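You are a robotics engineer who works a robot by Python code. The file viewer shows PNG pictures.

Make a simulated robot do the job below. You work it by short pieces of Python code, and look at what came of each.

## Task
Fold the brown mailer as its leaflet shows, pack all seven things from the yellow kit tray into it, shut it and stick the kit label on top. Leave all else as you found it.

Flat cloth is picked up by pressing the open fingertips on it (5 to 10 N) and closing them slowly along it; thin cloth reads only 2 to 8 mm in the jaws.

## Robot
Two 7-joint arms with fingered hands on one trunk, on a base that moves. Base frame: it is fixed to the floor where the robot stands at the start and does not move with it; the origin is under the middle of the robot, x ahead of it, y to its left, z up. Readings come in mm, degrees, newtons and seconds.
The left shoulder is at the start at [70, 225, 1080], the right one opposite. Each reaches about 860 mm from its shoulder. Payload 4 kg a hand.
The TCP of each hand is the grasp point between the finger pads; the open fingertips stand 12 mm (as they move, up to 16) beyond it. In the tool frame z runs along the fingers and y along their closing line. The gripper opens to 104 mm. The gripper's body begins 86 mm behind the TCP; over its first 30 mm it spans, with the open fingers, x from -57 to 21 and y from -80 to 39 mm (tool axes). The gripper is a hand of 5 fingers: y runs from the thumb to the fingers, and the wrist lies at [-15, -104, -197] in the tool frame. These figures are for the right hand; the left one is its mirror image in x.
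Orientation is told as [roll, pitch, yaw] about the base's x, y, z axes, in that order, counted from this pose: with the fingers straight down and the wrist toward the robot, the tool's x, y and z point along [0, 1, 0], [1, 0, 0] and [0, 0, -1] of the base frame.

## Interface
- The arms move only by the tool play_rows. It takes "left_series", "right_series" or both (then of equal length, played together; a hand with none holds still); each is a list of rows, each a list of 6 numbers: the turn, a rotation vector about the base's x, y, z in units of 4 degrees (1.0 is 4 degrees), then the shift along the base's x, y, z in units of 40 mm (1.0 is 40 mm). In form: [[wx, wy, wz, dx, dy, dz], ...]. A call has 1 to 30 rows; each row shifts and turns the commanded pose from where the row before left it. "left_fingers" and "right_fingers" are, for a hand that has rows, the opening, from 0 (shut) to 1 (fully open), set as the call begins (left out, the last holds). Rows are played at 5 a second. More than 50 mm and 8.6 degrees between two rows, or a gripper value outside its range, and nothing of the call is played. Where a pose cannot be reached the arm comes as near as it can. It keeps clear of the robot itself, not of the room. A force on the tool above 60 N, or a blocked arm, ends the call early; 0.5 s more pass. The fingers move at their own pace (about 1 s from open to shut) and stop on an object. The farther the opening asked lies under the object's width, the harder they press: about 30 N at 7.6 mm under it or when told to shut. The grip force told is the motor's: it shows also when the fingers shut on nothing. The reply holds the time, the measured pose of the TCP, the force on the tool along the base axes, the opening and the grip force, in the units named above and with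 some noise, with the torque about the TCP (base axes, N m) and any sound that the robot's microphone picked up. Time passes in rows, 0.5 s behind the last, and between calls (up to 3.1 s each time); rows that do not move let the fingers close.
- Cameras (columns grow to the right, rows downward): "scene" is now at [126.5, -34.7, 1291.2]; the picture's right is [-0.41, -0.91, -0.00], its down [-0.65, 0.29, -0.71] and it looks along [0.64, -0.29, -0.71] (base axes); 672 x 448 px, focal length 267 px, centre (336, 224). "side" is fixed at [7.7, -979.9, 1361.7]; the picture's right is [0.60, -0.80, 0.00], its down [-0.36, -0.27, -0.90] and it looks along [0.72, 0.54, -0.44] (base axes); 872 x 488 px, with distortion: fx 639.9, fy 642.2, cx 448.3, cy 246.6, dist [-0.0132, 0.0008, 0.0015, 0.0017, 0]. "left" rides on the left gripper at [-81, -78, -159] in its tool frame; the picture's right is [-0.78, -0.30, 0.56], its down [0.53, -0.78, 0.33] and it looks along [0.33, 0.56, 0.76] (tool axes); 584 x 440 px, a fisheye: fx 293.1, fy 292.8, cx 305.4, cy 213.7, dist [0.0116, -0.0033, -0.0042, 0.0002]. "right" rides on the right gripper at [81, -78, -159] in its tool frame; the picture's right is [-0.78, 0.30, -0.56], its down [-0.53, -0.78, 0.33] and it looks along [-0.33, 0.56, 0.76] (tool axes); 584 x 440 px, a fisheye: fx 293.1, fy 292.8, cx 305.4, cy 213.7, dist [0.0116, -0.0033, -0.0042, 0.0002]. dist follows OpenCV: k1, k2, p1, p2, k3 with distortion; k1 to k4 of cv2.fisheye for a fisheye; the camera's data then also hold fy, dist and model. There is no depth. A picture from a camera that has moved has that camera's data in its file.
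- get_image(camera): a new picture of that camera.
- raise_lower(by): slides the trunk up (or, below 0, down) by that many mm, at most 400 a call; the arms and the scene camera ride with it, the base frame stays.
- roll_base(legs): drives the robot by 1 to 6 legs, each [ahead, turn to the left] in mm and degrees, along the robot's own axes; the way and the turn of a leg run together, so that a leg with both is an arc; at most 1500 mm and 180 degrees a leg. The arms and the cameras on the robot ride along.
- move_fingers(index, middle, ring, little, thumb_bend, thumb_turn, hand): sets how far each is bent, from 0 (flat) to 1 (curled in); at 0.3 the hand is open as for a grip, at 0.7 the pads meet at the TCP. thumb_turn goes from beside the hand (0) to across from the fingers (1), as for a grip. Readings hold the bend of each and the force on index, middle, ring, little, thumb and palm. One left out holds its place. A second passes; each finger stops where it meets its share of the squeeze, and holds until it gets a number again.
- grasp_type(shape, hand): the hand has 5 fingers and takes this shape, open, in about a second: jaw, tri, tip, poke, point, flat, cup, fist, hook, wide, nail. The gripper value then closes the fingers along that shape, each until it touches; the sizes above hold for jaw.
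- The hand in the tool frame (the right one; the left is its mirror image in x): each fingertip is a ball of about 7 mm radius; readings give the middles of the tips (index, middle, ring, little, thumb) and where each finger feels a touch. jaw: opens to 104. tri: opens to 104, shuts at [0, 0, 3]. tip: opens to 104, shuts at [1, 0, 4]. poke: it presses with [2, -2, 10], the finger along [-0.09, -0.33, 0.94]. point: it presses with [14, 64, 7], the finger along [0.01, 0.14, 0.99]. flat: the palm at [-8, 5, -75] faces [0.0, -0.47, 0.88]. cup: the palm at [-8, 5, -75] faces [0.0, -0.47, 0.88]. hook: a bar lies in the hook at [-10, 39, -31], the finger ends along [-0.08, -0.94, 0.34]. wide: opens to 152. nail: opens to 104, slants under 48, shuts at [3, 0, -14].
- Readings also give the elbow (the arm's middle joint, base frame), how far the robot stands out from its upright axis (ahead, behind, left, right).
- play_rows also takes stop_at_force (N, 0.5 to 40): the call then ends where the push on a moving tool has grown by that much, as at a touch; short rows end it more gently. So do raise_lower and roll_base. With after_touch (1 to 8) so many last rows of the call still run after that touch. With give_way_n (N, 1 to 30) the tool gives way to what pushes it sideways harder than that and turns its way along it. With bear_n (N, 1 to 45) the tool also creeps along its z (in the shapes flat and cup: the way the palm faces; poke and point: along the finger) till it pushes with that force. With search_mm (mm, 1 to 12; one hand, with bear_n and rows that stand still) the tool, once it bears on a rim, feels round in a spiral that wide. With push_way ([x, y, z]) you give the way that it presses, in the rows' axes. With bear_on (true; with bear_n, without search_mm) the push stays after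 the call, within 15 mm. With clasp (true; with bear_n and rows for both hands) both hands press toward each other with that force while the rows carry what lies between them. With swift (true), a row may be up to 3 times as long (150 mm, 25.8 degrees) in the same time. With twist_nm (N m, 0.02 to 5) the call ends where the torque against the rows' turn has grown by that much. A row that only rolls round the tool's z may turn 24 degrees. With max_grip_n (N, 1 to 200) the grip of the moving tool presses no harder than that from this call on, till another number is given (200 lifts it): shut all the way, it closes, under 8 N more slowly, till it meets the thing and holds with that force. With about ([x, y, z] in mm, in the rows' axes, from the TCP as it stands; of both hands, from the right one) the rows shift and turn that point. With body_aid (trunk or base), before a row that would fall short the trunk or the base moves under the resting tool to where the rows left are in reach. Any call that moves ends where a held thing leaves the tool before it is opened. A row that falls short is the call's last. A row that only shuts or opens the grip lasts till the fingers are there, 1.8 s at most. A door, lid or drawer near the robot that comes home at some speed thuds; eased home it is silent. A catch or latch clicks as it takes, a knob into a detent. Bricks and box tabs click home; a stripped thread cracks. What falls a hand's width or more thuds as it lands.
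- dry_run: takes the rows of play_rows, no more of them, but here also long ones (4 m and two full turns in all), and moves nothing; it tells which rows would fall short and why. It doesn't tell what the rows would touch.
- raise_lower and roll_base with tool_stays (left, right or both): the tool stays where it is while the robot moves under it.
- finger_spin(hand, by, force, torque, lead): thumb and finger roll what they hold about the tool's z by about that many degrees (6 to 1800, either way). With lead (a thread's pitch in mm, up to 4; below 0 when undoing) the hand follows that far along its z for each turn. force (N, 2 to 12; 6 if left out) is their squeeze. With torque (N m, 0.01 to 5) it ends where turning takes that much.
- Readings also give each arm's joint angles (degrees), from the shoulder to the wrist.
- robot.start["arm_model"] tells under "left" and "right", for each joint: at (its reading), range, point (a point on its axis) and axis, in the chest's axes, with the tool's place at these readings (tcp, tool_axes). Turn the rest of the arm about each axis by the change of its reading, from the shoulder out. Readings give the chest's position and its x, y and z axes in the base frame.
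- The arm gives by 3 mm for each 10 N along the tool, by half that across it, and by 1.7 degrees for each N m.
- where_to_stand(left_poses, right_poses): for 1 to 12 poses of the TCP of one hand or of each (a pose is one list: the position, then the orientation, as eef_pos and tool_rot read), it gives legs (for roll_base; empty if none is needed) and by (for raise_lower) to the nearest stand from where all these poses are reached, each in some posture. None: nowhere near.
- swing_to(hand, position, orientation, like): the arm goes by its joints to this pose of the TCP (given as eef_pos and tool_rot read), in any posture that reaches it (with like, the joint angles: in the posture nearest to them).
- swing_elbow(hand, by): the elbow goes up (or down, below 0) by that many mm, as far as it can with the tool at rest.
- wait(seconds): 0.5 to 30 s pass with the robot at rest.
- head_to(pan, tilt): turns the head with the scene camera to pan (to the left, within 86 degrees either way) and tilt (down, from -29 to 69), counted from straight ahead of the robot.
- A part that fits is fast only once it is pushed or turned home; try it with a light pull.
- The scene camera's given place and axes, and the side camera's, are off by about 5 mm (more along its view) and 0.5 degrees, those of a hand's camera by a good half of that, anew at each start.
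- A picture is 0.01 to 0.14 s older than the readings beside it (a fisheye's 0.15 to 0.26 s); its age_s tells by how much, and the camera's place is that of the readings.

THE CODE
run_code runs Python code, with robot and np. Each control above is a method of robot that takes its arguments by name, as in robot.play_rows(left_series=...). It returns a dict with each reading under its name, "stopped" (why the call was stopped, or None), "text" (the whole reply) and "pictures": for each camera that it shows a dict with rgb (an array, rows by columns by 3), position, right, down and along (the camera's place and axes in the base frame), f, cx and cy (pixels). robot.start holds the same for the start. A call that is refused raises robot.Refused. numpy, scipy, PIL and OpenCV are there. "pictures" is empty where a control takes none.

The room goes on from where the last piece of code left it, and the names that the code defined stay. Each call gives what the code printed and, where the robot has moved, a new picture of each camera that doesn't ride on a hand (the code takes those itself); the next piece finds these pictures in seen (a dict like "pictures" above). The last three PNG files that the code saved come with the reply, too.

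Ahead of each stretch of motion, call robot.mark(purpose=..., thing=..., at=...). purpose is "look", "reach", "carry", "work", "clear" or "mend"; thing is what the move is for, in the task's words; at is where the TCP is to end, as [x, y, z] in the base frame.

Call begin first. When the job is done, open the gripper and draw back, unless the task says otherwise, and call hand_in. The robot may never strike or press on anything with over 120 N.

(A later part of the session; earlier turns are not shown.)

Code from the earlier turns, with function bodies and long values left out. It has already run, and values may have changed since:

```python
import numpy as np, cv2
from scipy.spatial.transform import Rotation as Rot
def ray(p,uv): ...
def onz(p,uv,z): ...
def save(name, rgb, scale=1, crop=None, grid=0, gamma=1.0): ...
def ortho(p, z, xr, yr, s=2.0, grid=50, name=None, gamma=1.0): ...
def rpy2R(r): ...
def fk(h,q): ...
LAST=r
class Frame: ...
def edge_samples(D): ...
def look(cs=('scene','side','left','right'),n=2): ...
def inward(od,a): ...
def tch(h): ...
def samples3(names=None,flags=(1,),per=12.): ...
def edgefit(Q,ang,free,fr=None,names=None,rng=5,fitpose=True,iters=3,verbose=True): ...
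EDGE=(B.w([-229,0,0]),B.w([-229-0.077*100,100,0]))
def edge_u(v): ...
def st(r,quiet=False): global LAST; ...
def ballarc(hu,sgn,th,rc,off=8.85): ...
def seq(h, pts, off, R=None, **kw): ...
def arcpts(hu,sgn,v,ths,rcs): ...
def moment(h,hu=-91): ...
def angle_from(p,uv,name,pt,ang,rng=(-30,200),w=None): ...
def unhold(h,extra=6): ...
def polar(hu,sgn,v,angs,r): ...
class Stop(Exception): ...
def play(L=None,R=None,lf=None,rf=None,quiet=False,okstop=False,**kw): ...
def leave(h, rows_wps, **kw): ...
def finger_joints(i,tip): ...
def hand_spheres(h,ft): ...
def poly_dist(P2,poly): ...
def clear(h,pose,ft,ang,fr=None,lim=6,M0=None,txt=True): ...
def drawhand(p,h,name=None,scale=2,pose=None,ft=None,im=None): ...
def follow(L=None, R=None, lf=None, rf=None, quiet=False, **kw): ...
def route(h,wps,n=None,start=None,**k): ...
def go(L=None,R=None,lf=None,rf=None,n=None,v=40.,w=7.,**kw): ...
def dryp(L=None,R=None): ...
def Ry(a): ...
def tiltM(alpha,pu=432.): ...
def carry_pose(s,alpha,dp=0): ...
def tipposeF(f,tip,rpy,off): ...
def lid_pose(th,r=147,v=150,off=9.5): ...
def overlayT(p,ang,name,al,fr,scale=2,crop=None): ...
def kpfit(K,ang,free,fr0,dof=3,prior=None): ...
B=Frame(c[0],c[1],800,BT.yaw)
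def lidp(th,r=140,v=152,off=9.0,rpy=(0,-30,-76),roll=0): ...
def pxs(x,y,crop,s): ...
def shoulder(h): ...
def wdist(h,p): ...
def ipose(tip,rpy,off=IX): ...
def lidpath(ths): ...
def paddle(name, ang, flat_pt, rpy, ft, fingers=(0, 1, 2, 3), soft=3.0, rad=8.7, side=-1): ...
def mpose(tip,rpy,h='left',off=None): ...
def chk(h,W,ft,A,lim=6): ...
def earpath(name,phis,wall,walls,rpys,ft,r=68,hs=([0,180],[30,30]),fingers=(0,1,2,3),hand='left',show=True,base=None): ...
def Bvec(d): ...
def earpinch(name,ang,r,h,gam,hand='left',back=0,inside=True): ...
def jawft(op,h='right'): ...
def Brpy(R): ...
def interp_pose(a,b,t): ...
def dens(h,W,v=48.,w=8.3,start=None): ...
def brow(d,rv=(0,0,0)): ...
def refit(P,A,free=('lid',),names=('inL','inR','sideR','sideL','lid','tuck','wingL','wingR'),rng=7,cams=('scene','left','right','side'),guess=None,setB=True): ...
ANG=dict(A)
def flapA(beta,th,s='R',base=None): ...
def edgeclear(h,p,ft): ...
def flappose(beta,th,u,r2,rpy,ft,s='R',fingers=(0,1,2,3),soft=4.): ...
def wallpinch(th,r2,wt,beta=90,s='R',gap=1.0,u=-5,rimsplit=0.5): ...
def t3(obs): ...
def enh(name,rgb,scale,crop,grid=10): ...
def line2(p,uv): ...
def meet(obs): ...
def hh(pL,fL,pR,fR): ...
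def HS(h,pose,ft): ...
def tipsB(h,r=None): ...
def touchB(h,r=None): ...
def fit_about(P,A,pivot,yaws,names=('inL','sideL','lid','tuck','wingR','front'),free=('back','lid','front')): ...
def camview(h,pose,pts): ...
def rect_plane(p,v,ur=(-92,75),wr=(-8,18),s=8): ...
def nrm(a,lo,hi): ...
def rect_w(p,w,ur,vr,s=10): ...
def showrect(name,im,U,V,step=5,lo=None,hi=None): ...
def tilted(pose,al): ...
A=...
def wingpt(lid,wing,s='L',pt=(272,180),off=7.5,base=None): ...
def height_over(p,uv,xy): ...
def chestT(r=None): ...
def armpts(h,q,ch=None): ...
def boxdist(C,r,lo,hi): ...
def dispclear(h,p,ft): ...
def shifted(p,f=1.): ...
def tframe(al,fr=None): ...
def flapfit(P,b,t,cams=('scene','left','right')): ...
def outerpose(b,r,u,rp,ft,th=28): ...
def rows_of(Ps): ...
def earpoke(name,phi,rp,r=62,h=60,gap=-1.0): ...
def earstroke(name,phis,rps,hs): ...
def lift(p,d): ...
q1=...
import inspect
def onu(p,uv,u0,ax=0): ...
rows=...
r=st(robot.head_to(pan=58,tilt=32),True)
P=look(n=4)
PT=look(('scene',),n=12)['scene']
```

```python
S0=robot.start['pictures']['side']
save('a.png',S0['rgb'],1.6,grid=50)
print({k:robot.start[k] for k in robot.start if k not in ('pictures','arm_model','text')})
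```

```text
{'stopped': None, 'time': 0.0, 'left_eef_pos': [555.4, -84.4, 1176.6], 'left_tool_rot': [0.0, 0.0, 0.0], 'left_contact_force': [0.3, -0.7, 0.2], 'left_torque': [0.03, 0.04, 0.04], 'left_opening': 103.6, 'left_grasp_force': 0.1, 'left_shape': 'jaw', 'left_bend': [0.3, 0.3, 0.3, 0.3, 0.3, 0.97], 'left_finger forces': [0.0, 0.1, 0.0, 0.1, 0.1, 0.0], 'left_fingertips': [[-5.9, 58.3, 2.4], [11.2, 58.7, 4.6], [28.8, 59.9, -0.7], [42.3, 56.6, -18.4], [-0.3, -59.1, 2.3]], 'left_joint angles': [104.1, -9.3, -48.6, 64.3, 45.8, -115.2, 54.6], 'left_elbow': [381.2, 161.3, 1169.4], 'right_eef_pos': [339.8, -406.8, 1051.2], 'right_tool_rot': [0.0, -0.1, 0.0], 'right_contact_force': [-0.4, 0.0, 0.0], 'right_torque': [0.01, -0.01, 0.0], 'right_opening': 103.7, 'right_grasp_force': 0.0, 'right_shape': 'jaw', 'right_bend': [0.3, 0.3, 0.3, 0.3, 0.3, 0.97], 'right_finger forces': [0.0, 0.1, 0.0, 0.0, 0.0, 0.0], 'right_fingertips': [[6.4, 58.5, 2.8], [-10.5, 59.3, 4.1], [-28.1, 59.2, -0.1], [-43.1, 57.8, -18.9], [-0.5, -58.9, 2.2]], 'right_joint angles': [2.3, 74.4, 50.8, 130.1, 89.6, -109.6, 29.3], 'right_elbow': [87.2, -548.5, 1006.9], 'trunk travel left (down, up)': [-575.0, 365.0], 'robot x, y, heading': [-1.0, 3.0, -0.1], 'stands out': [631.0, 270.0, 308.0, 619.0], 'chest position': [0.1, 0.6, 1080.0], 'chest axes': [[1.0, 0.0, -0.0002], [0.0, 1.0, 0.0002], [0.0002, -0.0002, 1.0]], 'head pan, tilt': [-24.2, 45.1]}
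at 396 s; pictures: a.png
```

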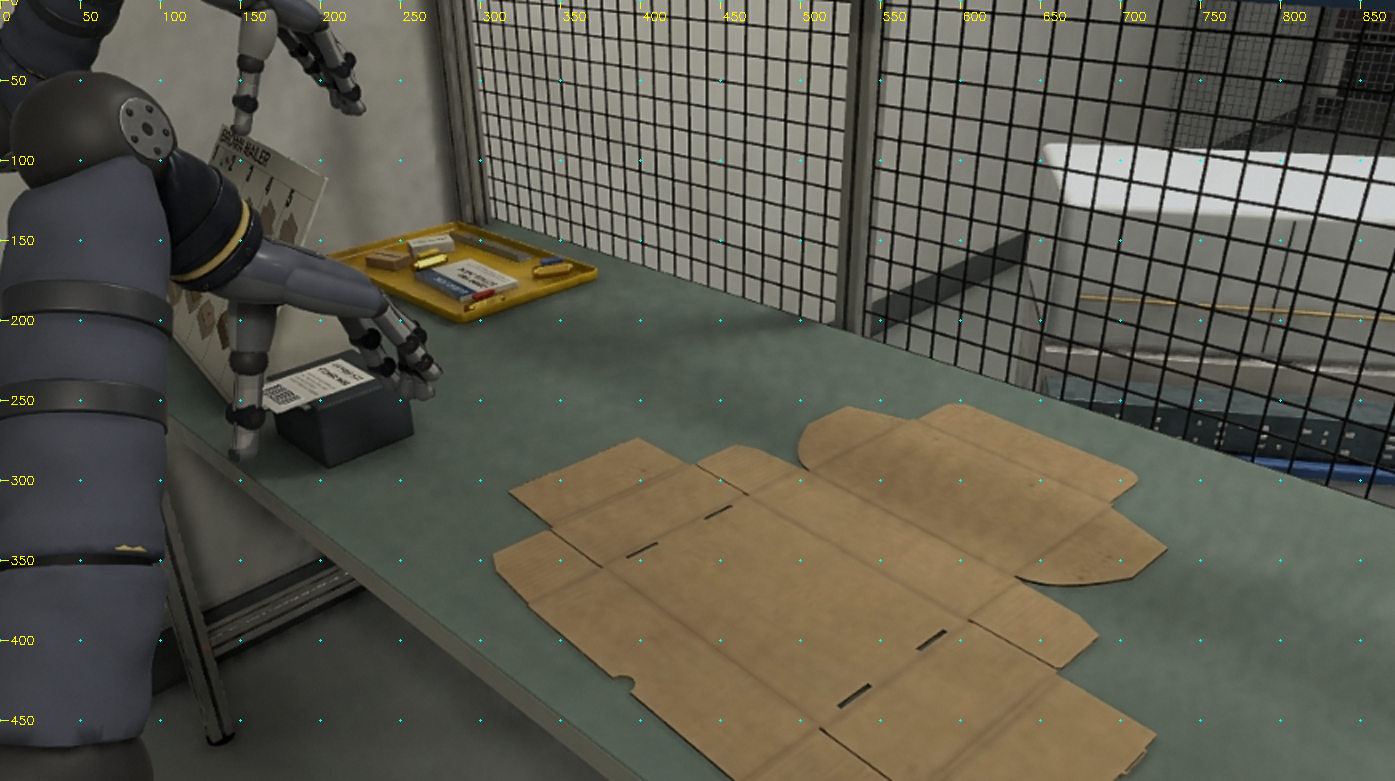

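```python
P=look(n=3)
c,Rc=chestT()
def onchest(p,uv,ax,val):
    o=Rc.T@(np.array(p['position'])-c); d=Rc.T@np.ravel(ray(p,uv)); t=(val-o[ax])/d[ax]; return (o+t*d).round()
for uv in [(22,415),(250,345),(270,325),(0,370),(40,420),(52,487),(0,400)]:
    print(uv,[onchest(P['side'],uv,1,y).tolist() for y in (-150,-110,-60)])
save('a.png',P['side']['rgb'],3,crop=(0,250,400,488),gamma=0.6,grid=50)
save('b.png',P['left']['rgb'],2,gamma=0.8)
save('c.png',P['right']['rgb'],2,gamma=0.8)
```

```text
(22, 415) [[-44.0, -150.0, -143.0], [-48.0, -110.0, -169.0], [-53.0, -60.0, -202.0]]
(250, 345) [[87.0, -150.0, -148.0], [98.0, -110.0, -175.0], [110.0, -60.0, -208.0]]
(270, 325) [[103.0, -150.0, -138.0], [114.0, -110.0, -164.0], [129.0, -60.0, -196.0]]
(0, 370) [[-46.0, -150.0, -111.0], [-50.0, -110.0, -134.0], [-56.0, -60.0, -162.0]]
(40, 420) [[-37.0, -150.0, -150.0], [-40.0, -110.0, -177.0], [-44.0, -60.0, -211.0]]
(52, 487) [[-42.0, -150.0, -199.0], [-46.0, -110.0, -231.0], [-52.0, -60.0, -272.0]]
(0, 400) [[-51.0, -150.0, -129.0], [-56.0, -110.0, -154.0], [-62.0, -60.0, -185.0]]
at 396 s; pictures: a.png, b.png, c.png
```

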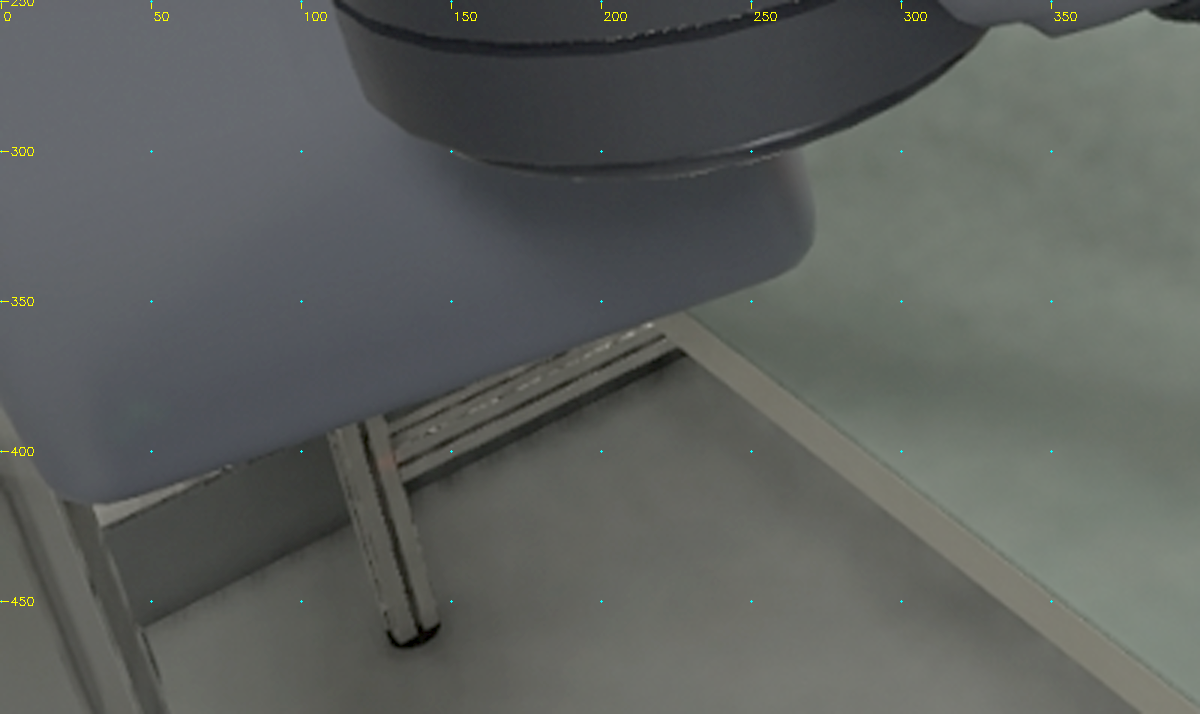

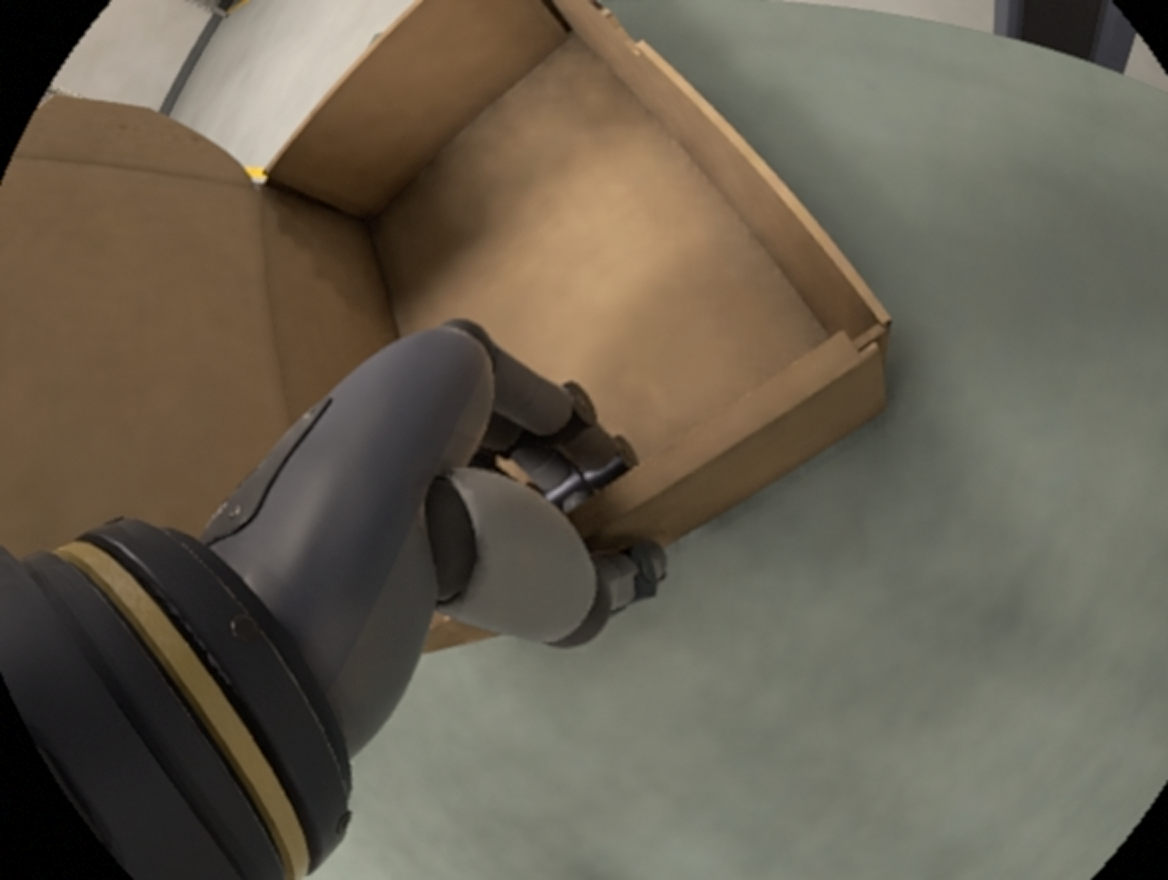

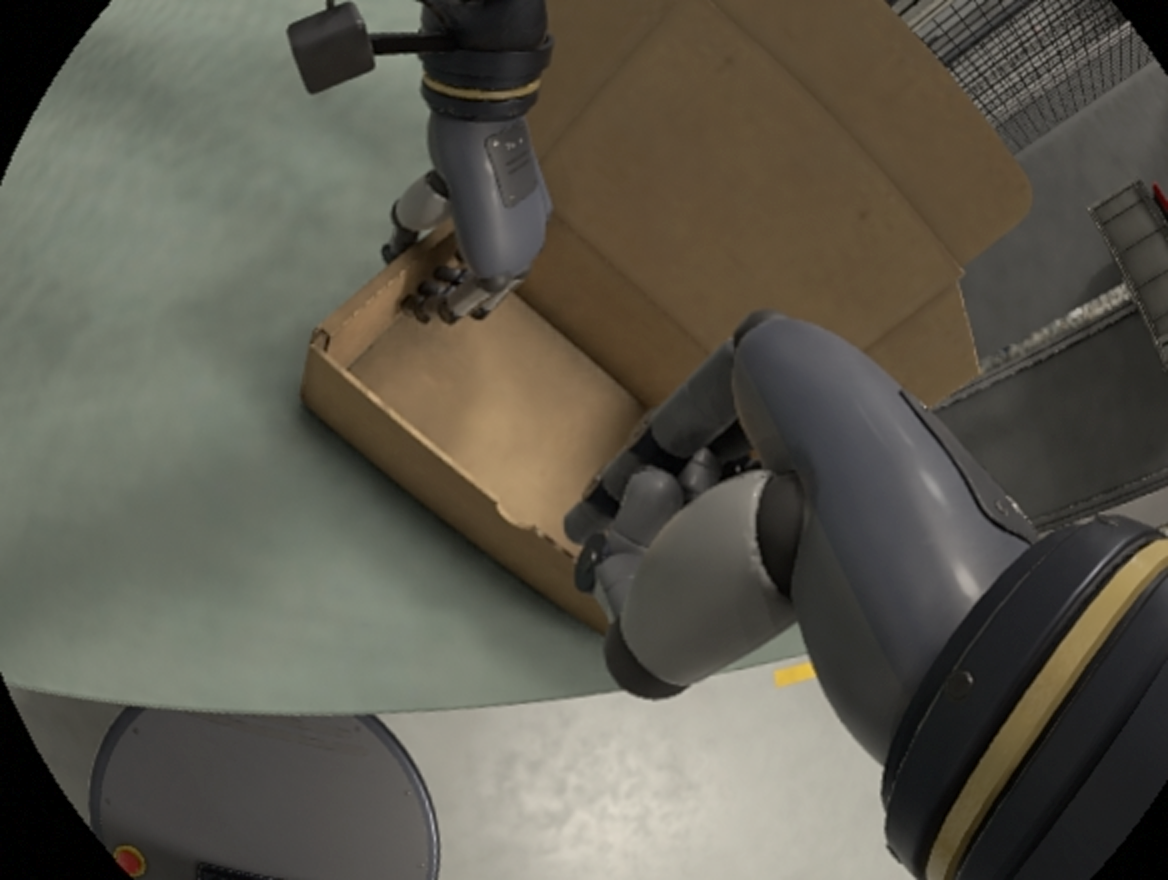

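```python
print('leg foot',np.ravel(onz(P['side'],(138,461),0)).round())
for uv in [(497,2),(497,28),(567,20),(560,34),(513,30),(545,33)]:
    print(uv,[onchest(P['left'],uv,0,x).tolist() for x in (-50,-170)])
d=robot.dry_run(left_series=[brow([0,20,0])])
print(d.keys()); print(d['text'])
o=fk('left',LAST['left_joint angles']); print(len(o)); print(armpts('left',LAST['left_joint angles']))
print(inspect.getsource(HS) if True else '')
```

```text
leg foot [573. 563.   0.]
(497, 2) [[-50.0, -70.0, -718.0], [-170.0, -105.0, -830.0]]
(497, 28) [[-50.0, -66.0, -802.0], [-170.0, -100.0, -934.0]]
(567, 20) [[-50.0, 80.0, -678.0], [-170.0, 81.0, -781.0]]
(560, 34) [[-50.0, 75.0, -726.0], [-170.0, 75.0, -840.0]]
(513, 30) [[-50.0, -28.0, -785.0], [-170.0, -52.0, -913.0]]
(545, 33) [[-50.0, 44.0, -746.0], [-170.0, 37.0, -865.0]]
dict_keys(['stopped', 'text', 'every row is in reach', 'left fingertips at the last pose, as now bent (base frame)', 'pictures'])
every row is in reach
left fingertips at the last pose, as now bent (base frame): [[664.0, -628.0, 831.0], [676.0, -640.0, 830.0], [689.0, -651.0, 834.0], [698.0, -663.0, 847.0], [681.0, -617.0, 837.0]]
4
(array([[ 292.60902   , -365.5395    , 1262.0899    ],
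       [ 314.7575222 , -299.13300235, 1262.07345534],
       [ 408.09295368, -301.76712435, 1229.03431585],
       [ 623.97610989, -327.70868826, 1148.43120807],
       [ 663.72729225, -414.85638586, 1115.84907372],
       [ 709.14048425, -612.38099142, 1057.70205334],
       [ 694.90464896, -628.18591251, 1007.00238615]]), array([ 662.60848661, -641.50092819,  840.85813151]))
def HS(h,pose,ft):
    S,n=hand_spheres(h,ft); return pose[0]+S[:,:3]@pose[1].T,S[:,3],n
at 396 s; pictures: scene, side
```

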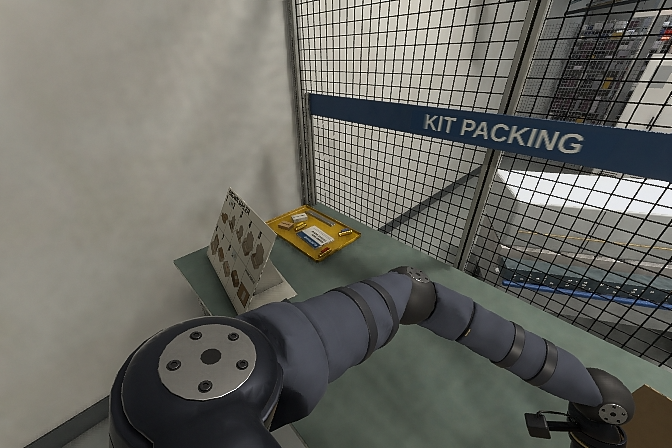

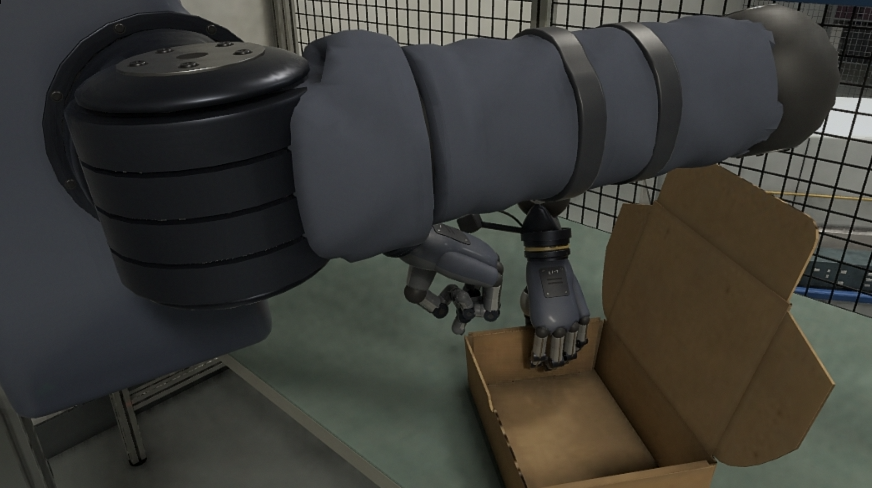

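```python
from scipy.optimize import least_squares
AM=robot.start['arm_model']
def FK(h,q):
    m=AM[h]; M=np.eye(3); t=np.zeros(3); pts=[]
    for i in range(7):
        p=np.array(m['point'][i]); a=np.array(m['axis'][i]); pts.append(M@p+t)
        Ri=Rot.from_rotvec(a/np.linalg.norm(a)*np.radians(q[i]-m['at'][i])).as_matrix()
        t=M@(p-Ri@p)+t; M=M@Ri
    return M@np.array(m['tcp'])+t,M@np.array(m['tool_axes']).T,np.array(pts)
def chest(x,y,hd,z): return np.array([x,y,z],float),Rot.from_euler('z',hd,degrees=True).as_matrix()
def swivel(h,pts):
    s,e,w=pts[1],pts[3],pts[5]; n=(w-s)/np.linalg.norm(w-s); d=np.array([0,0,-1.]); d-=n*(d@n); d/=np.linalg.norm(d)
    o=np.cross(n,d)*(1 if h=='left' else -1); r=e-s
    return np.degrees(np.arctan2(r@o,r@d))   # 0 down, 90 outward, 180 up
def IK(h,pose,ch,sw,q0=None):
    c,Rc=ch; p=Rc.T@(pose[0]-c); R=Rc.T@pose[1]; rg=np.array(AM[h]['range']); best=None
    def res(q):
        a,b,pts=FK(h,q); return np.r_[a-p,Rot.from_matrix(b@R.T).as_rotvec()*200,((swivel(h,pts)-sw+180)%360-180)*0.5]
    for g in ([q0] if q0 is not None else [])+[[70,30,-90,70,90,-70,0],[70,60,-90,70,0,-70,60],[60,30,-60,70,150,-60,-100],[60,30,-60,70,-60,60,0]]:
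        s=least_squares(res,np.clip(g,rg[:,0]+1,rg[:,1]-1),bounds=(rg[:,0],rg[:,1]),max_nfev=60)
        if best is None or s.cost<best.cost: best=s
        if s.cost<0.5: break
    pts=FK(h,best.x)[2]; return best.x,np.sqrt(2*best.cost),c+pts@Rc.T
LEAF=np.array([[535,124,801],[636,534,801],[778,486,1066],[678,88,1066]],float)
LP=np.array([(1-a)*((1-b)*LEAF[0]+b*LEAF[1])+a*((1-b)*LEAF[3]+b*LEAF[2]) for a in np.linspace(0,1,25) for b in np.linspace(0,1,40)]+
            [(1-b)*LEAF[0]*(1-a)+(1-b)*a*np.array([720,78,803])+b*(1-a)*LEAF[1]+b*a*np.array([821,488,803]) for a in np.linspace(0,1,12) for b in np.linspace(0,1,25)]+
            [(1-a)*((1-b)*np.array([690,88,803])+b*np.array([790,490,803]))+a*((1-b)*LEAF[3]+b*LEAF[2]) for a in np.linspace(0,1,12) for b in np.linspace(0,1,25)])
def armsph(pts):
    C=[];r=[]
    for a,b,ra,rb in ((1,3,62,50),(3,5,50,40)):
        for t in np.linspace(0,1,10): C.append(pts[a]*(1-t)+pts[b]*t); r.append(ra*(1-t)+rb*t)
    return np.array(C),np.array(r)
def ptsclear(C,r,X=LP): return float((np.linalg.norm(C[:,None]-X[None],axis=2).min(1)-r).min().round())
def Wpose(p,rpy): return (np.array(p,float),rpy2R(rpy))
print('swivel now',swivel('left',FK('left',LAST['left_joint angles'])[2]),swivel('right',FK('right',LAST['right_joint angles'])[2]),[swivel(h,FK(h,AM[h]['at'])[2]) for h in AM])
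G={'book':((1006,266,812),(0,0,-11)),'bar':((1133,353,815),(0,0,-4)),'whiteS':((1056,415,820),(0,0,67)),'whiteL':((1056,415,820),(0,0,-23)),'brownS':((975,420,818),(0,0,16)),'yelL':((1013,363,815),(0,0,-4)),'yelS':((1013,363,815),(0,0,86)),'yelS2':((1013,363,815),(0,0,-94)),'redS':((936,145,815),(0,0,83)),'redS2':((936,145,815),(0,0,-97)),'blueS':((1107,170,815),(0,0,66)),'blueS2':((1107,170,815),(0,0,-114))}
ch=chest(388,0,-35,1330)
for k,(p,rpy) in G.items():
    out=[]
    for sw in (45,75,105,135):
        q,e,pts=IK('left',Wpose(p,rpy),ch,sw); out.append((sw,round(e),ptsclear(*armsph(pts))))
        if sw==105: q1=q
    print(k,out,q1.round(),'hand',ptsclear(*HS('left',Wpose(p,rpy),jawft(0.7,'left'))[:2]))
```

```text
swivel now 87.45262890171117 102.27260334839774 [np.float64(62.08266171275717), np.float64(43.84058887627546)]
book [(45, 0, -33.0), (75, 0, -35.0), (105, 0, 18.0), (135, 0, 74.0)] [-33.  65.  -3.  88.  27. -23.  55.] hand 129.0
bar [(45, 0, -17.0), (75, 0, 20.0), (105, 0, 68.0), (135, 0, 114.0)] [  8.  66. -36.  48.  91. -18.  -4.] hand 230.0
whiteS [(45, 0, -42.0), (75, 0, 5.0), (105, 0, 64.0), (135, 0, 122.0)] [ -3.  69. -28.  66.  36. -60. 111.] hand 209.0
whiteL [(45, 0, -34.0), (75, 0, -5.0), (105, 0, 31.0), (135, 0, 66.0)] [-23.  65.  -2.  50. -51.  29. 116.] hand 148.0
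brownS [(45, 0, -36.0), (75, 0, -31.0), (105, 0, -13.0), (135, 0, 20.0)] [-52.  56.  21.  83.  28. -27.  63.] hand 69.0
yelL [(45, 0, -40.0), (75, 0, -35.0), (105, 0, 8.0), (135, 0, 51.0)] [-42.  61.  11.  79.  49. -18.  32.] hand 112.0
yelS [(45, 0, -42.0), (75, 0, 0.0), (105, 0, 71.0), (135, 0, 137.0)] [  6.  69. -40.  74.  42. -76. 133.] hand 162.0
yelS2 [(45, 3, 76.0), (75, 3, 76.0), (105, 3, 76.0), (135, 3, 76.0)] [  26.   57.  -38.    7.  123.  -84. -134.] hand 129.0
redS [(45, 0, -42.0), (75, 0, 19.0), (105, 0, 125.0), (135, 0, 175.0)] [ 50.  58. -95.  92.  52. -89. 166.] hand 142.0
redS2 [(45, 0, -39.0), (75, 0, -10.0), (105, 0, 63.0), (135, 0, 129.0)] [ -1.  69. -35.  81. 119. -43. -92.] hand 111.0
blueS [(45, 0, 13.0), (75, 0, 66.0), (105, 0, 127.0), (135, 0, 168.0)] [ 53.  51. -89.  59.  47. -73. 128.] hand 313.0
blueS2 [(45, 25, 116.0), (75, 25, 116.0), (105, 25, 116.0), (135, 25, 116.0)] [  51.   43.  -76.    7.  132.  -78. -132.] hand 298.0
at 396 s; pictures: none, as the robot has not moved
```

```python
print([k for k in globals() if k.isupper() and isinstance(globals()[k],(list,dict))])
pts=FK('left',AM['left']['at'])[2]; L1=np.linalg.norm(pts[3]-pts[1]); L2=np.linalg.norm(pts[5]-pts[3]); print(L1,L2)
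from scipy.spatial import cKDTree
LT=cKDTree(LP)
def quickarm(h,pose,ch,sw):
    c,Rc=ch; s=c+Rc@np.array([70,225 if h=='left' else -225,0]); w=pose[0]+pose[1]@np.array([15 if h=='left' else -15,-104,-197]); D=np.linalg.norm(w-s)
    if D>L1+L2-1: return D,None
    n=(w-s)/D; a=(L1**2-L2**2+D*D)/(2*D); r=np.sqrt(max(L1**2-a*a,0)); d=np.array([0,0,-1.]); d-=n*(d@n); d/=np.linalg.norm(d); o=np.cross(n,d)*(1 if h=='left' else -1)
    e=s+n*a+r*(np.cos(np.radians(sw))*d+np.sin(np.radians(sw))*o); P_=np.zeros((7,3)); P_[1]=s;P_[3]=e;P_[5]=w
    C,rr=armsph(P_); return D,(LT.query(C)[0]-rr).min()
e0,e1=np.array(EDGE[0][:2],float),np.array(EDGE[1][:2],float); ed=(e1-e0)/np.linalg.norm(e1-e0); en=np.array([ed[1],-ed[0]]); en*=np.sign(en[0])
def mastgap(x,y,hd):
    R=Rot.from_euler('z',hd,degrees=True).as_matrix()[:2,:2]
    return -max(((np.array([x,y])+R@np.array(c))-e0)@en for c in [(-45,78),(-45,-78),(-180,78),(-180,-78)])
IT={'book':((1006,266,812),(-11,)),'bar':((1133,353,815),(-4,)),'white':((1056,415,820),(67,-23)),'brown':((975,420,818),(16,106)),'yel':((1013,363,815),(86,-4)),'red':((936,145,815),(83,-97,-7)),'blue':((1107,170,815),(66,-24))}
res=[]
for h,hds in (('left',range(-80,1,10)),('right',range(-10,81,10))):
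  for hd in hds:
    for y in range(-300,301,50):
        x=300+ (mastgap(300,y,hd)-45)/en[0]
        x=min(x,300+(-((np.array([300,y])-e0)@en)-40)/en[0])
        if np.hypot(x-573,y-563)<330: continue
        for z in (1130,1190,1250,1310,1370):
            ch=chest(x,y,hd,z); sc=[]
            for k,(p,ys) in IT.items():
                b=-999
                for yw in ys:
                    for pit in (0,-15):
                        o=[quickarm(h,Wpose(p,(0,pit,yw)),ch,sw) for sw in (50,75,100)]
                        if o[0][0]<622: b=max(b,min(v[1] for v in o))
                sc.append(b)
            res.append((min(sc),h,round(x),y,hd,z,np.round(sc).tolist()))
for h in ('left','right'):
    for r_ in sorted([r_ for r_ in res if r_[1]==h],key=lambda t:-t[0])[:10]: print(r_)
```

```text
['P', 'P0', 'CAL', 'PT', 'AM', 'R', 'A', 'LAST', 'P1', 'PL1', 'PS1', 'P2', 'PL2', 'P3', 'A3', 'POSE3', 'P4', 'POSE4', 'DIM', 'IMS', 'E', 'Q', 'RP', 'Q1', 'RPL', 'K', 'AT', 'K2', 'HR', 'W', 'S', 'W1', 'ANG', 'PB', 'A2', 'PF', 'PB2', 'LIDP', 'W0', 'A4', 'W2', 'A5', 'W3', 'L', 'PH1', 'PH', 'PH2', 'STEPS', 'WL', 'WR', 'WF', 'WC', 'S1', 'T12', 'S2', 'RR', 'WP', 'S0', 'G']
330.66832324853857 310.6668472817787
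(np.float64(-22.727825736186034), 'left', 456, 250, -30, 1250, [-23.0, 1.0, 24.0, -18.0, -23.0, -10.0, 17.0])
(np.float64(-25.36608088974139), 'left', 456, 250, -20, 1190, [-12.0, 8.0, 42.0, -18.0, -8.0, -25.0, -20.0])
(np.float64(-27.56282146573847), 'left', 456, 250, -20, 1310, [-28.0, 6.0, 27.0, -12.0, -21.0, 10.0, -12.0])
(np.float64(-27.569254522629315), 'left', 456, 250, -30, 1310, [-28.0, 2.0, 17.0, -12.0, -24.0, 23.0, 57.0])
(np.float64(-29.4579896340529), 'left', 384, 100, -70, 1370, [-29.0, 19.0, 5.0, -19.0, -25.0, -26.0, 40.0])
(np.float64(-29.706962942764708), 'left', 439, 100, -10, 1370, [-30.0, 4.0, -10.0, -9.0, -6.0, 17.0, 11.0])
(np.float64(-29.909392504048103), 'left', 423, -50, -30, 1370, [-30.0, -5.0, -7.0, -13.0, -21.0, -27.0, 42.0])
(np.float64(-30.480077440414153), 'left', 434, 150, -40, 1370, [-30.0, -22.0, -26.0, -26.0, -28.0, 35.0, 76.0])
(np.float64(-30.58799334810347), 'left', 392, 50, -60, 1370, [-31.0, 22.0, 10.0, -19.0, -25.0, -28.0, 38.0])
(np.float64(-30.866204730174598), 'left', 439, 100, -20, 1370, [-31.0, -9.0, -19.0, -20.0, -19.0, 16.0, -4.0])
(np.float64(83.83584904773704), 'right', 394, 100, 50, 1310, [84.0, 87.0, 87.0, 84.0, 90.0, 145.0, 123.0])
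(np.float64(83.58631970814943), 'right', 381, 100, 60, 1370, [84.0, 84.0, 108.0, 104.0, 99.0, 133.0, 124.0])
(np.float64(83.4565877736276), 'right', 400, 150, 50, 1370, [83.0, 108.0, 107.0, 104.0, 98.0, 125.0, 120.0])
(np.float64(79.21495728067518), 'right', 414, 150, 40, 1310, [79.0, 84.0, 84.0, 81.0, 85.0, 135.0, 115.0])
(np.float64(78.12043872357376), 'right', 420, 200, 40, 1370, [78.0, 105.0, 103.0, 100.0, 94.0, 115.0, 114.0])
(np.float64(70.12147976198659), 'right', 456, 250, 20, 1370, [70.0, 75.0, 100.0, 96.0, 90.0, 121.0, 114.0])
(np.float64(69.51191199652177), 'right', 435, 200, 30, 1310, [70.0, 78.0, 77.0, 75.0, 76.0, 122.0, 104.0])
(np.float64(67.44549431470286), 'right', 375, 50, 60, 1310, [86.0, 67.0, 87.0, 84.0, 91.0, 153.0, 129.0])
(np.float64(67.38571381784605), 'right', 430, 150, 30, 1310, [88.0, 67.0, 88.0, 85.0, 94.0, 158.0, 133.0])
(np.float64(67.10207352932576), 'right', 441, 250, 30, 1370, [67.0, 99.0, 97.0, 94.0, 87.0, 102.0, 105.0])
at 396 s; pictures: none, as the robot has not moved
```

```python
for uv in [(25,447),(60,429),(107,402)]: print('wall base',np.ravel(onz(PT,uv,0)).round(),np.ravel(onz(PT,uv,100)).round())
for uv in [(50,447),(107,416)]: print('wall floor',np.ravel(onz(PT,uv,0)).round())
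print(np.ravel(onz(P['side'],(50,458),0)).round(),np.ravel(onz(P['side'],(115,424),0)).round())
for r_ in sorted([r_ for r_ in res if r_[1]=='right' and r_[3]<=100],key=lambda t:-t[0])[:12]: print(r_)
for stand in [(394,100,50,1310),(408,100,40,1290)]:
  ch=chest(*stand)
  for bx in [(700,-380,-25),(760,-330,-25),(800,-330,-35)]:
    Bn=Frame(bx[0],bx[1],800,bx[2]); print(stand,bx)
    for uvw,yw in [((0,0,15),0),((0,-80,25),0),((0,80,25),0),((0,0,25),90),((0,0,25),-90),((0,0,130),0)]:
        o=[]
        for sw in (60,100):
            q,e,pts=IK('right',(Bn.w(uvw),Bn.rot([0,0,yw])),ch,sw); o.append((round(e),q.round().astype(int).tolist()))
        print('   ',uvw,yw,o)
```

```text
wall base [-215.  963.    0.] [-180.  869.  100.]
wall base [-99. 931.   0.] [-72. 839. 100.]
wall base [ 79. 898.   0.] [ 94. 808. 100.]
wall floor [-143.  875.    0.]
wall floor [ 59. 823.   0.]
[425. 780.   0.] [614. 766.   0.]
(np.float64(83.83584904773704), 'right', 394, 100, 50, 1310, [84.0, 87.0, 87.0, 84.0, 90.0, 145.0, 123.0])
(np.float64(83.58631970814943), 'right', 381, 100, 60, 1370, [84.0, 84.0, 108.0, 104.0, 99.0, 133.0, 124.0])
(np.float64(67.44549431470286), 'right', 375, 50, 60, 1310, [86.0, 67.0, 87.0, 84.0, 91.0, 153.0, 129.0])
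(np.float64(66.96913245654044), 'right', 381, 100, 60, 1310, [67.0, 77.0, 76.0, 74.0, 74.0, 117.0, 101.0])
(np.float64(65.81839736471626), 'right', 389, 50, 50, 1250, [88.0, 66.0, 79.0, 75.0, 97.0, 156.0, 137.0])
(np.float64(65.6992671081159), 'right', 363, 50, 70, 1310, [66.0, 75.0, 74.0, 71.0, 72.0, 124.0, 103.0])
(np.float64(62.48069381863769), 'right', 409, 100, 40, 1250, [82.0, 62.0, 74.0, 70.0, 91.0, 146.0, 128.0])
(np.float64(61.89095026973428), 'right', 369, 100, 70, 1370, [62.0, 96.0, 94.0, 91.0, 84.0, 103.0, 104.0])
(np.float64(56.27089671149296), 'right', 354, 50, 80, 1370, [56.0, 68.0, 92.0, 87.0, 81.0, 107.0, 106.0])
(np.float64(54.80808826110308), 'right', 394, 100, 50, 1250, [66.0, 55.0, 60.0, 58.0, 73.0, 119.0, 102.0])
(np.float64(54.49230336586436), 'right', 383, 0, 50, 1130, [99.0, 54.0, 92.0, 84.0, 112.0, 143.0, 140.0])
(np.float64(54.45166636609943), 'right', 375, 50, 60, 1250, [69.0, 54.0, 62.0, 59.0, 76.0, 128.0, 109.0])
(394, 100, 50, 1310) (700, -380, -25)
    (0, 0, 15) 0 [(75, [-4, 60, -147, 91, 154, 92, 51]), (66, [-66, 71, -60, 94, 133, 70, 27])]
    (0, -80, 25) 0 [(68, [-18, 53, -147, 75, 157, 91, 63]), (69, [-66, 64, -67, 78, 126, 70, 39])]
    (0, 80, 25) 0 [(81, [79, 147, -147, 111, -164, 25, -86]), (64, [-66, 80, -54, 109, 142, 72, 17])]
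    (0, 0, 25) 90 [(49, [107, 147, -147, 44, -33, 78, 44]), (2, [-66, 13, 64, 61, -68, 80, 56])]
    (0, 0, 25) -90 [(43, [92, 147, -147, 102, 44, -69, 149]), (56, [38, 97, -147, 105, 42, -27, -148])]
    (0, 0, 130) 0 [(73, [55, 147, -147, 113, -45, -16, 164]), (59, [55, 147, -147, 113, -46, -16, 165])]
(394, 100, 50, 1310) (760, -330, -25)
    (0, 0, 15) 0 [(71, [84, 147, -147, 104, -162, 22, -90]), (62, [83, 147, -147, 105, -163, 21, -89])]
    (0, -80, 25) 0 [(77, [-5, 64, -147, 87, 150, 88, 54]), (66, [-66, 74, -62, 90, 132, 67, 32])]
    (0, 80, 25) 0 [(58, [90, 147, -147, 113, -164, 34, -89]), (48, [89, 147, -147, 113, -164, 32, -89])]
    (0, 0, 25) 90 [(39, [97, 147, -147, 70, 152, -56, -129]), (20, [96, 147, -147, 71, -28, 55, 51])]
    (0, 0, 25) -90 [(29, [103, 147, -146, 106, 37, -81, 151]), (9, [102, 147, -146, 106, 37, -79, 152])]
    (0, 0, 130) 0 [(53, [60, 147, -147, 119, -39, -26, 155]), (34, [59, 147, -147, 119, -40, -26, 156])]
(394, 100, 50, 1310) (800, -330, -35)
    (0, 0, 15) 0 [(52, [90, 147, -147, 103, -164, 30, -82]), (40, [90, 147, -147, 103, -164, 29, -81])]
    (0, -80, 25) 0 [(67, [83, 147, -147, 96, -157, 19, -86]), (57, [83, 147, -147, 96, -158, 19, -85])]
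    (0, 80, 25) 0 [(36, [97, 147, -147, 112, 8, -44, 102]), (28, [97, 147, -145, 110, -164, 42, -84])]
    (0, 0, 25) 90 [(36, [100, 147, -144, 70, 150, -51, -118]), (16, [98, 147, -145, 72, 153, -49, -121])]
    (0, 0, 25) -90 [(21, [113, 147, -140, 98, 40, -91, 149]), (1, [112, 147, -141, 99, 41, -89, 150])]
    (0, 0, 130) 0 [(47, [65, 147, -141, 120, -9, -31, 134]), (27, [64, 147, -141, 120, -13, -30, 138])]
(408, 100, 40, 1290) (700, -380, -25)
    (0, 0, 15) 0 [(65, [80, 147, -147, 106, 4, -14, 96]), (54, [81, 147, -147, 104, -164, 12, -96])]
    (0, -80, 25) 0 [(71, [78, 147, -147, 92, 95, -2, 6]), (61, [78, 147, -147, 93, 89, -1, 12])]
    (0, 80, 25) 0 [(55, [82, 147, -147, 118, 0, -28, 99]), (50, [85, 147, -146, 115, -164, 25, -96])]
    (0, 0, 25) 90 [(36, [96, 147, -142, 73, 144, -61, -129]), (17, [94, 147, -143, 74, 146, -59, -131])]
    (0, 0, 25) -90 [(30, [99, 147, -145, 112, 33, -80, 148]), (11, [97, 147, -145, 112, 33, -78, 149])]
    (0, 0, 130) 0 [(54, [56, 147, -146, 119, 118, 25, -9]), (34, [55, 147, -147, 119, 116, 26, -8])]
(408, 100, 40, 1290) (760, -330, -25)
    (0, 0, 15) 0 [(46, [87, 147, -147, 112, 1, -25, 96]), (39, [89, 147, -146, 109, -164, 22, -98])]
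    (0, -80, 25) 0 [(51, [81, 147, -147, 102, -12, -11, 112]), (36, [81, 147, -147, 102, -14, -11, 114])]
    (0, 80, 25) 0 [(39, [95, 147, -147, 122, 5, -41, 90]), (25, [93, 147, -147, 122, 4, -39, 92])]
    (0, 0, 25) 90 [(30, [100, 147, -137, 83, 131, -56, -113]), (11, [98, 147, -138, 84, 134, -54, -115])]
    (0, 0, 25) -90 [(19, [113, 147, -144, 113, 30, -95, 145]), (0, [111, 147, -145, 114, 30, -92, 146])]
    (0, 0, 130) 0 [(47, [61, 147, -137, 127, -20, -27, 129]), (27, [60, 147, -137, 127, -25, -27, 134])]
(408, 100, 40, 1290) (800, -330, -35)
    (0, 0, 15) 0 [(35, [95, 147, -147, 112, 3, -37, 99]), (16, [94, 147, -147, 112, 2, -36, 101])]
    (0, -80, 25) 0 [(42, [85, 147, -147, 105, -5, -23, 111]), (24, [85, 147, -147, 105, -6, -23, 113])]
    (0, 80, 25) 0 [(25, [106, 147, -147, 119, 7, -52, 91]), (7, [105, 147, -147, 119, 6, -51, 92])]
    (0, 0, 25) 90 [(27, [104, 147, -134, 83, 127, -52, -101]), (7, [102, 147, -135, 84, 130, -49, -103])]
    (0, 0, 25) -90 [(11, [125, 147, -141, 106, 31, -104, 143]), (0, [115, 137, -145, 106, 42, -95, 155])]
    (0, 0, 130) 0 [(39, [71, 147, -130, 128, 9, -37, 107]), (19, [69, 147, -131, 128, 6, -36, 111])]
at 396 s; pictures: none, as the robot has not moved
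```

```python
def marg(h,q):
    rg=np.array(AM[h]['range']); m=np.minimum(q-rg[:,0],rg[:,1]-q); m[3]=rg[3,1]-q[3]; return int(m.min()),int(m.argmin())+1
for stand in [(430,150,30,1310),(414,150,40,1310),(409,100,40,1250),(445,200,22,1310)]:
  ch=chest(*stand); print('STAND',stand,round(mastgap(*stand[:3])))
  for k,(p,ys) in IT.items():
    o=[]
    for yw in ys:
        q,e,pts=IK('right',Wpose(p,(0,0,yw)),ch,75); o.append((yw,round(e),marg('right',q),ptsclear(*armsph(pts)),int(q[3])))
    print('   ',k,o)
  for bx in [(880,-230,-6),(920,-200,0),(840,-260,-10)]:
    Bn=Frame(bx[0],bx[1],800,bx[2]); o=[]
    for uvw,yw in [((0,-70,25),0),((0,70,25),0),((0,0,25),90),((0,-70,130),0)]:
        for sw in (50,85):
            q,e,pts=IK('right',(Bn.w(uvw),Bn.rot([0,0,yw])),ch,sw,q0=[60,80,-60,90,60,-70,0]); o.append((round(e),marg('right',q)))
    print('  box',bx,o)
```

```text
STAND (430, 150, 30, 1310) 45
    book [(-11, 0, (34, 6), 128.0, 82)]
    bar [(-4, 0, (28, 2), 107.0, 29)]
    white [(67, 0, (37, 2), 116.0, 43), (-23, 1, (3, 5), 64.0, 7)]
    brown [(16, 0, (34, 2), 82.0, 65), (106, 0, (36, 2), 114.0, 43)]
    yel [(86, 0, (48, 2), 128.0, 58), (-4, 0, (37, 2), 106.0, 65)]
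    red [(83, 0, (46, 4), 183.0, 97), (-97, 0, (5, 6), 134.0, 80), (-7, 0, (32, 6), 93.0, 108)]
    blue [(66, 0, (66, 2), 163.0, 63), (-24, 0, (39, 6), 144.0, 71)]
  box (880, -230, -6) [(22, (0, 2)), (5, (0, 2)), (48, (0, 3)), (32, (0, 3)), (0, (20, 6)), (0, (2, 3)), (22, (0, 2)), (6, (0, 2))]
  box (920, -200, 0) [(15, (0, 2)), (0, (2, 2)), (0, (30, 4)), (0, (16, 1)), (0, (21, 6)), (0, (29, 1)), (13, (0, 2)), (0, (3, 2))]
  box (840, -260, -10) [(29, (0, 2)), (12, (0, 2)), (33, (0, 3)), (25, (0, 3)), (9, (0, 2)), (0, (7, 2)), (31, (0, 2)), (14, (0, 2))]
STAND (414, 150, 40, 1310) 45
    book [(-11, 0, (33, 6), 123.0, 88)]
    bar [(-4, 0, (46, 2), 113.0, 46)]
    white [(67, 0, (52, 2), 118.0, 54), (-23, 0, (32, 2), 98.0, 39)]
    brown [(16, 0, (46, 6), 82.0, 74), (106, 0, (51, 2), 116.0, 55)]
    yel [(86, 0, (61, 2), 124.0, 66), (-4, 0, (38, 6), 109.0, 73)]
    red [(83, 0, (43, 4), 166.0, 100), (-97, 0, (4, 6), 128.0, 86), (-7, 0, (31, 4), 93.0, 112)]
    blue [(66, 0, (74, 2), 149.0, 67), (-24, 0, (39, 6), 135.0, 77)]
  box (880, -230, -6) [(32, (0, 2)), (14, (0, 2)), (27, (0, 2)), (13, (0, 2)), (9, (0, 2)), (0, (5, 2)), (35, (0, 2)), (18, (0, 2))]
  box (920, -200, 0) [(24, (0, 2)), (7, (0, 2)), (22, (0, 2)), (11, (0, 3)), (1, (0, 2)), (0, (7, 3)), (25, (0, 2)), (9, (0, 2))]
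  box (840, -260, -10) [(38, (0, 2)), (21, (0, 2)), (34, (0, 2)), (19, (0, 2)), (17, (0, 2)), (0, (0, 2)), (43, (0, 2)), (25, (0, 2))]
STAND (409, 100, 40, 1250) 45
    book [(-11, 0, (26, 6), 111.0, 89)]
    bar [(-4, 0, (41, 2), 85.0, 42)]
    white [(67, 0, (48, 2), 97.0, 53), (-23, 0, (24, 2), 64.0, 30)]
    brown [(16, 0, (42, 6), 80.0, 72), (106, 0, (47, 2), 94.0, 53)]
    yel [(86, 0, (58, 2), 111.0, 66), (-4, 0, (33, 6), 87.0, 71)]
    red [(83, 0, (37, 4), 158.0, 106), (-97, 1, (0, 6), 120.0, 87), (-7, 0, (23, 6), 93.0, 117)]
    blue [(66, 0, (70, 4), 145.0, 73), (-24, 0, (31, 6), 128.0, 79)]
  box (880, -230, -6) [(32, (0, 2)), (14, (0, 2)), (21, (0, 2)), (4, (0, 2)), (10, (0, 2)), (0, (5, 2)), (37, (0, 2)), (20, (0, 2))]
  box (920, -200, 0) [(23, (0, 2)), (6, (0, 2)), (15, (0, 2)), (0, (0, 3)), (1, (0, 2)), (0, (13, 3)), (24, (0, 2)), (7, (0, 2))]
  box (840, -260, -10) [(39, (0, 2)), (22, (0, 2)), (28, (0, 2)), (11, (0, 2)), (19, (0, 2)), (2, (0, 2)), (46, (0, 2)), (29, (0, 2))]
STAND (445, 200, 22, 1310) 48
    book [(-11, 0, (35, 6), 117.0, 85)]
    bar [(-4, 0, (27, 2), 103.0, 36)]
    white [(67, 0, (35, 2), 109.0, 47), (-23, 0, (13, 2), 84.0, 29)]
    brown [(16, 0, (32, 2), 82.0, 70), (106, 0, (34, 2), 107.0, 48)]
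    yel [(86, 0, (45, 2), 117.0, 60), (-4, 0, (35, 2), 99.0, 69)]
    red [(83, 0, (47, 4), 168.0, 96), (-97, 0, (4, 6), 122.0, 82), (-7, 0, (34, 4), 93.0, 109)]
    blue [(66, 0, (63, 2), 146.0, 61), (-24, 0, (41, 6), 129.0, 72)]
  box (880, -230, -6) [(14, (0, 2)), (0, (3, 2)), (46, (0, 3)), (29, (0, 3)), (0, (19, 6)), (0, (30, 1)), (12, (0, 2)), (0, (4, 2))]
  box (920, -200, 0) [(8, (0, 2)), (28, (0, 3)), (0, (33, 4)), (0, (21, 1)), (0, (19, 6)), (0, (40, 6)), (4, (0, 2)), (0, (12, 2))]
  box (840, -260, -10) [(20, (0, 2)), (3, (0, 2)), (25, (0, 3)), (32, (0, 3)), (0, (1, 2)), (0, (22, 1)), (20, (0, 2)), (3, (0, 2))]
at 396 s; pictures: none, as the robot has not moved
```

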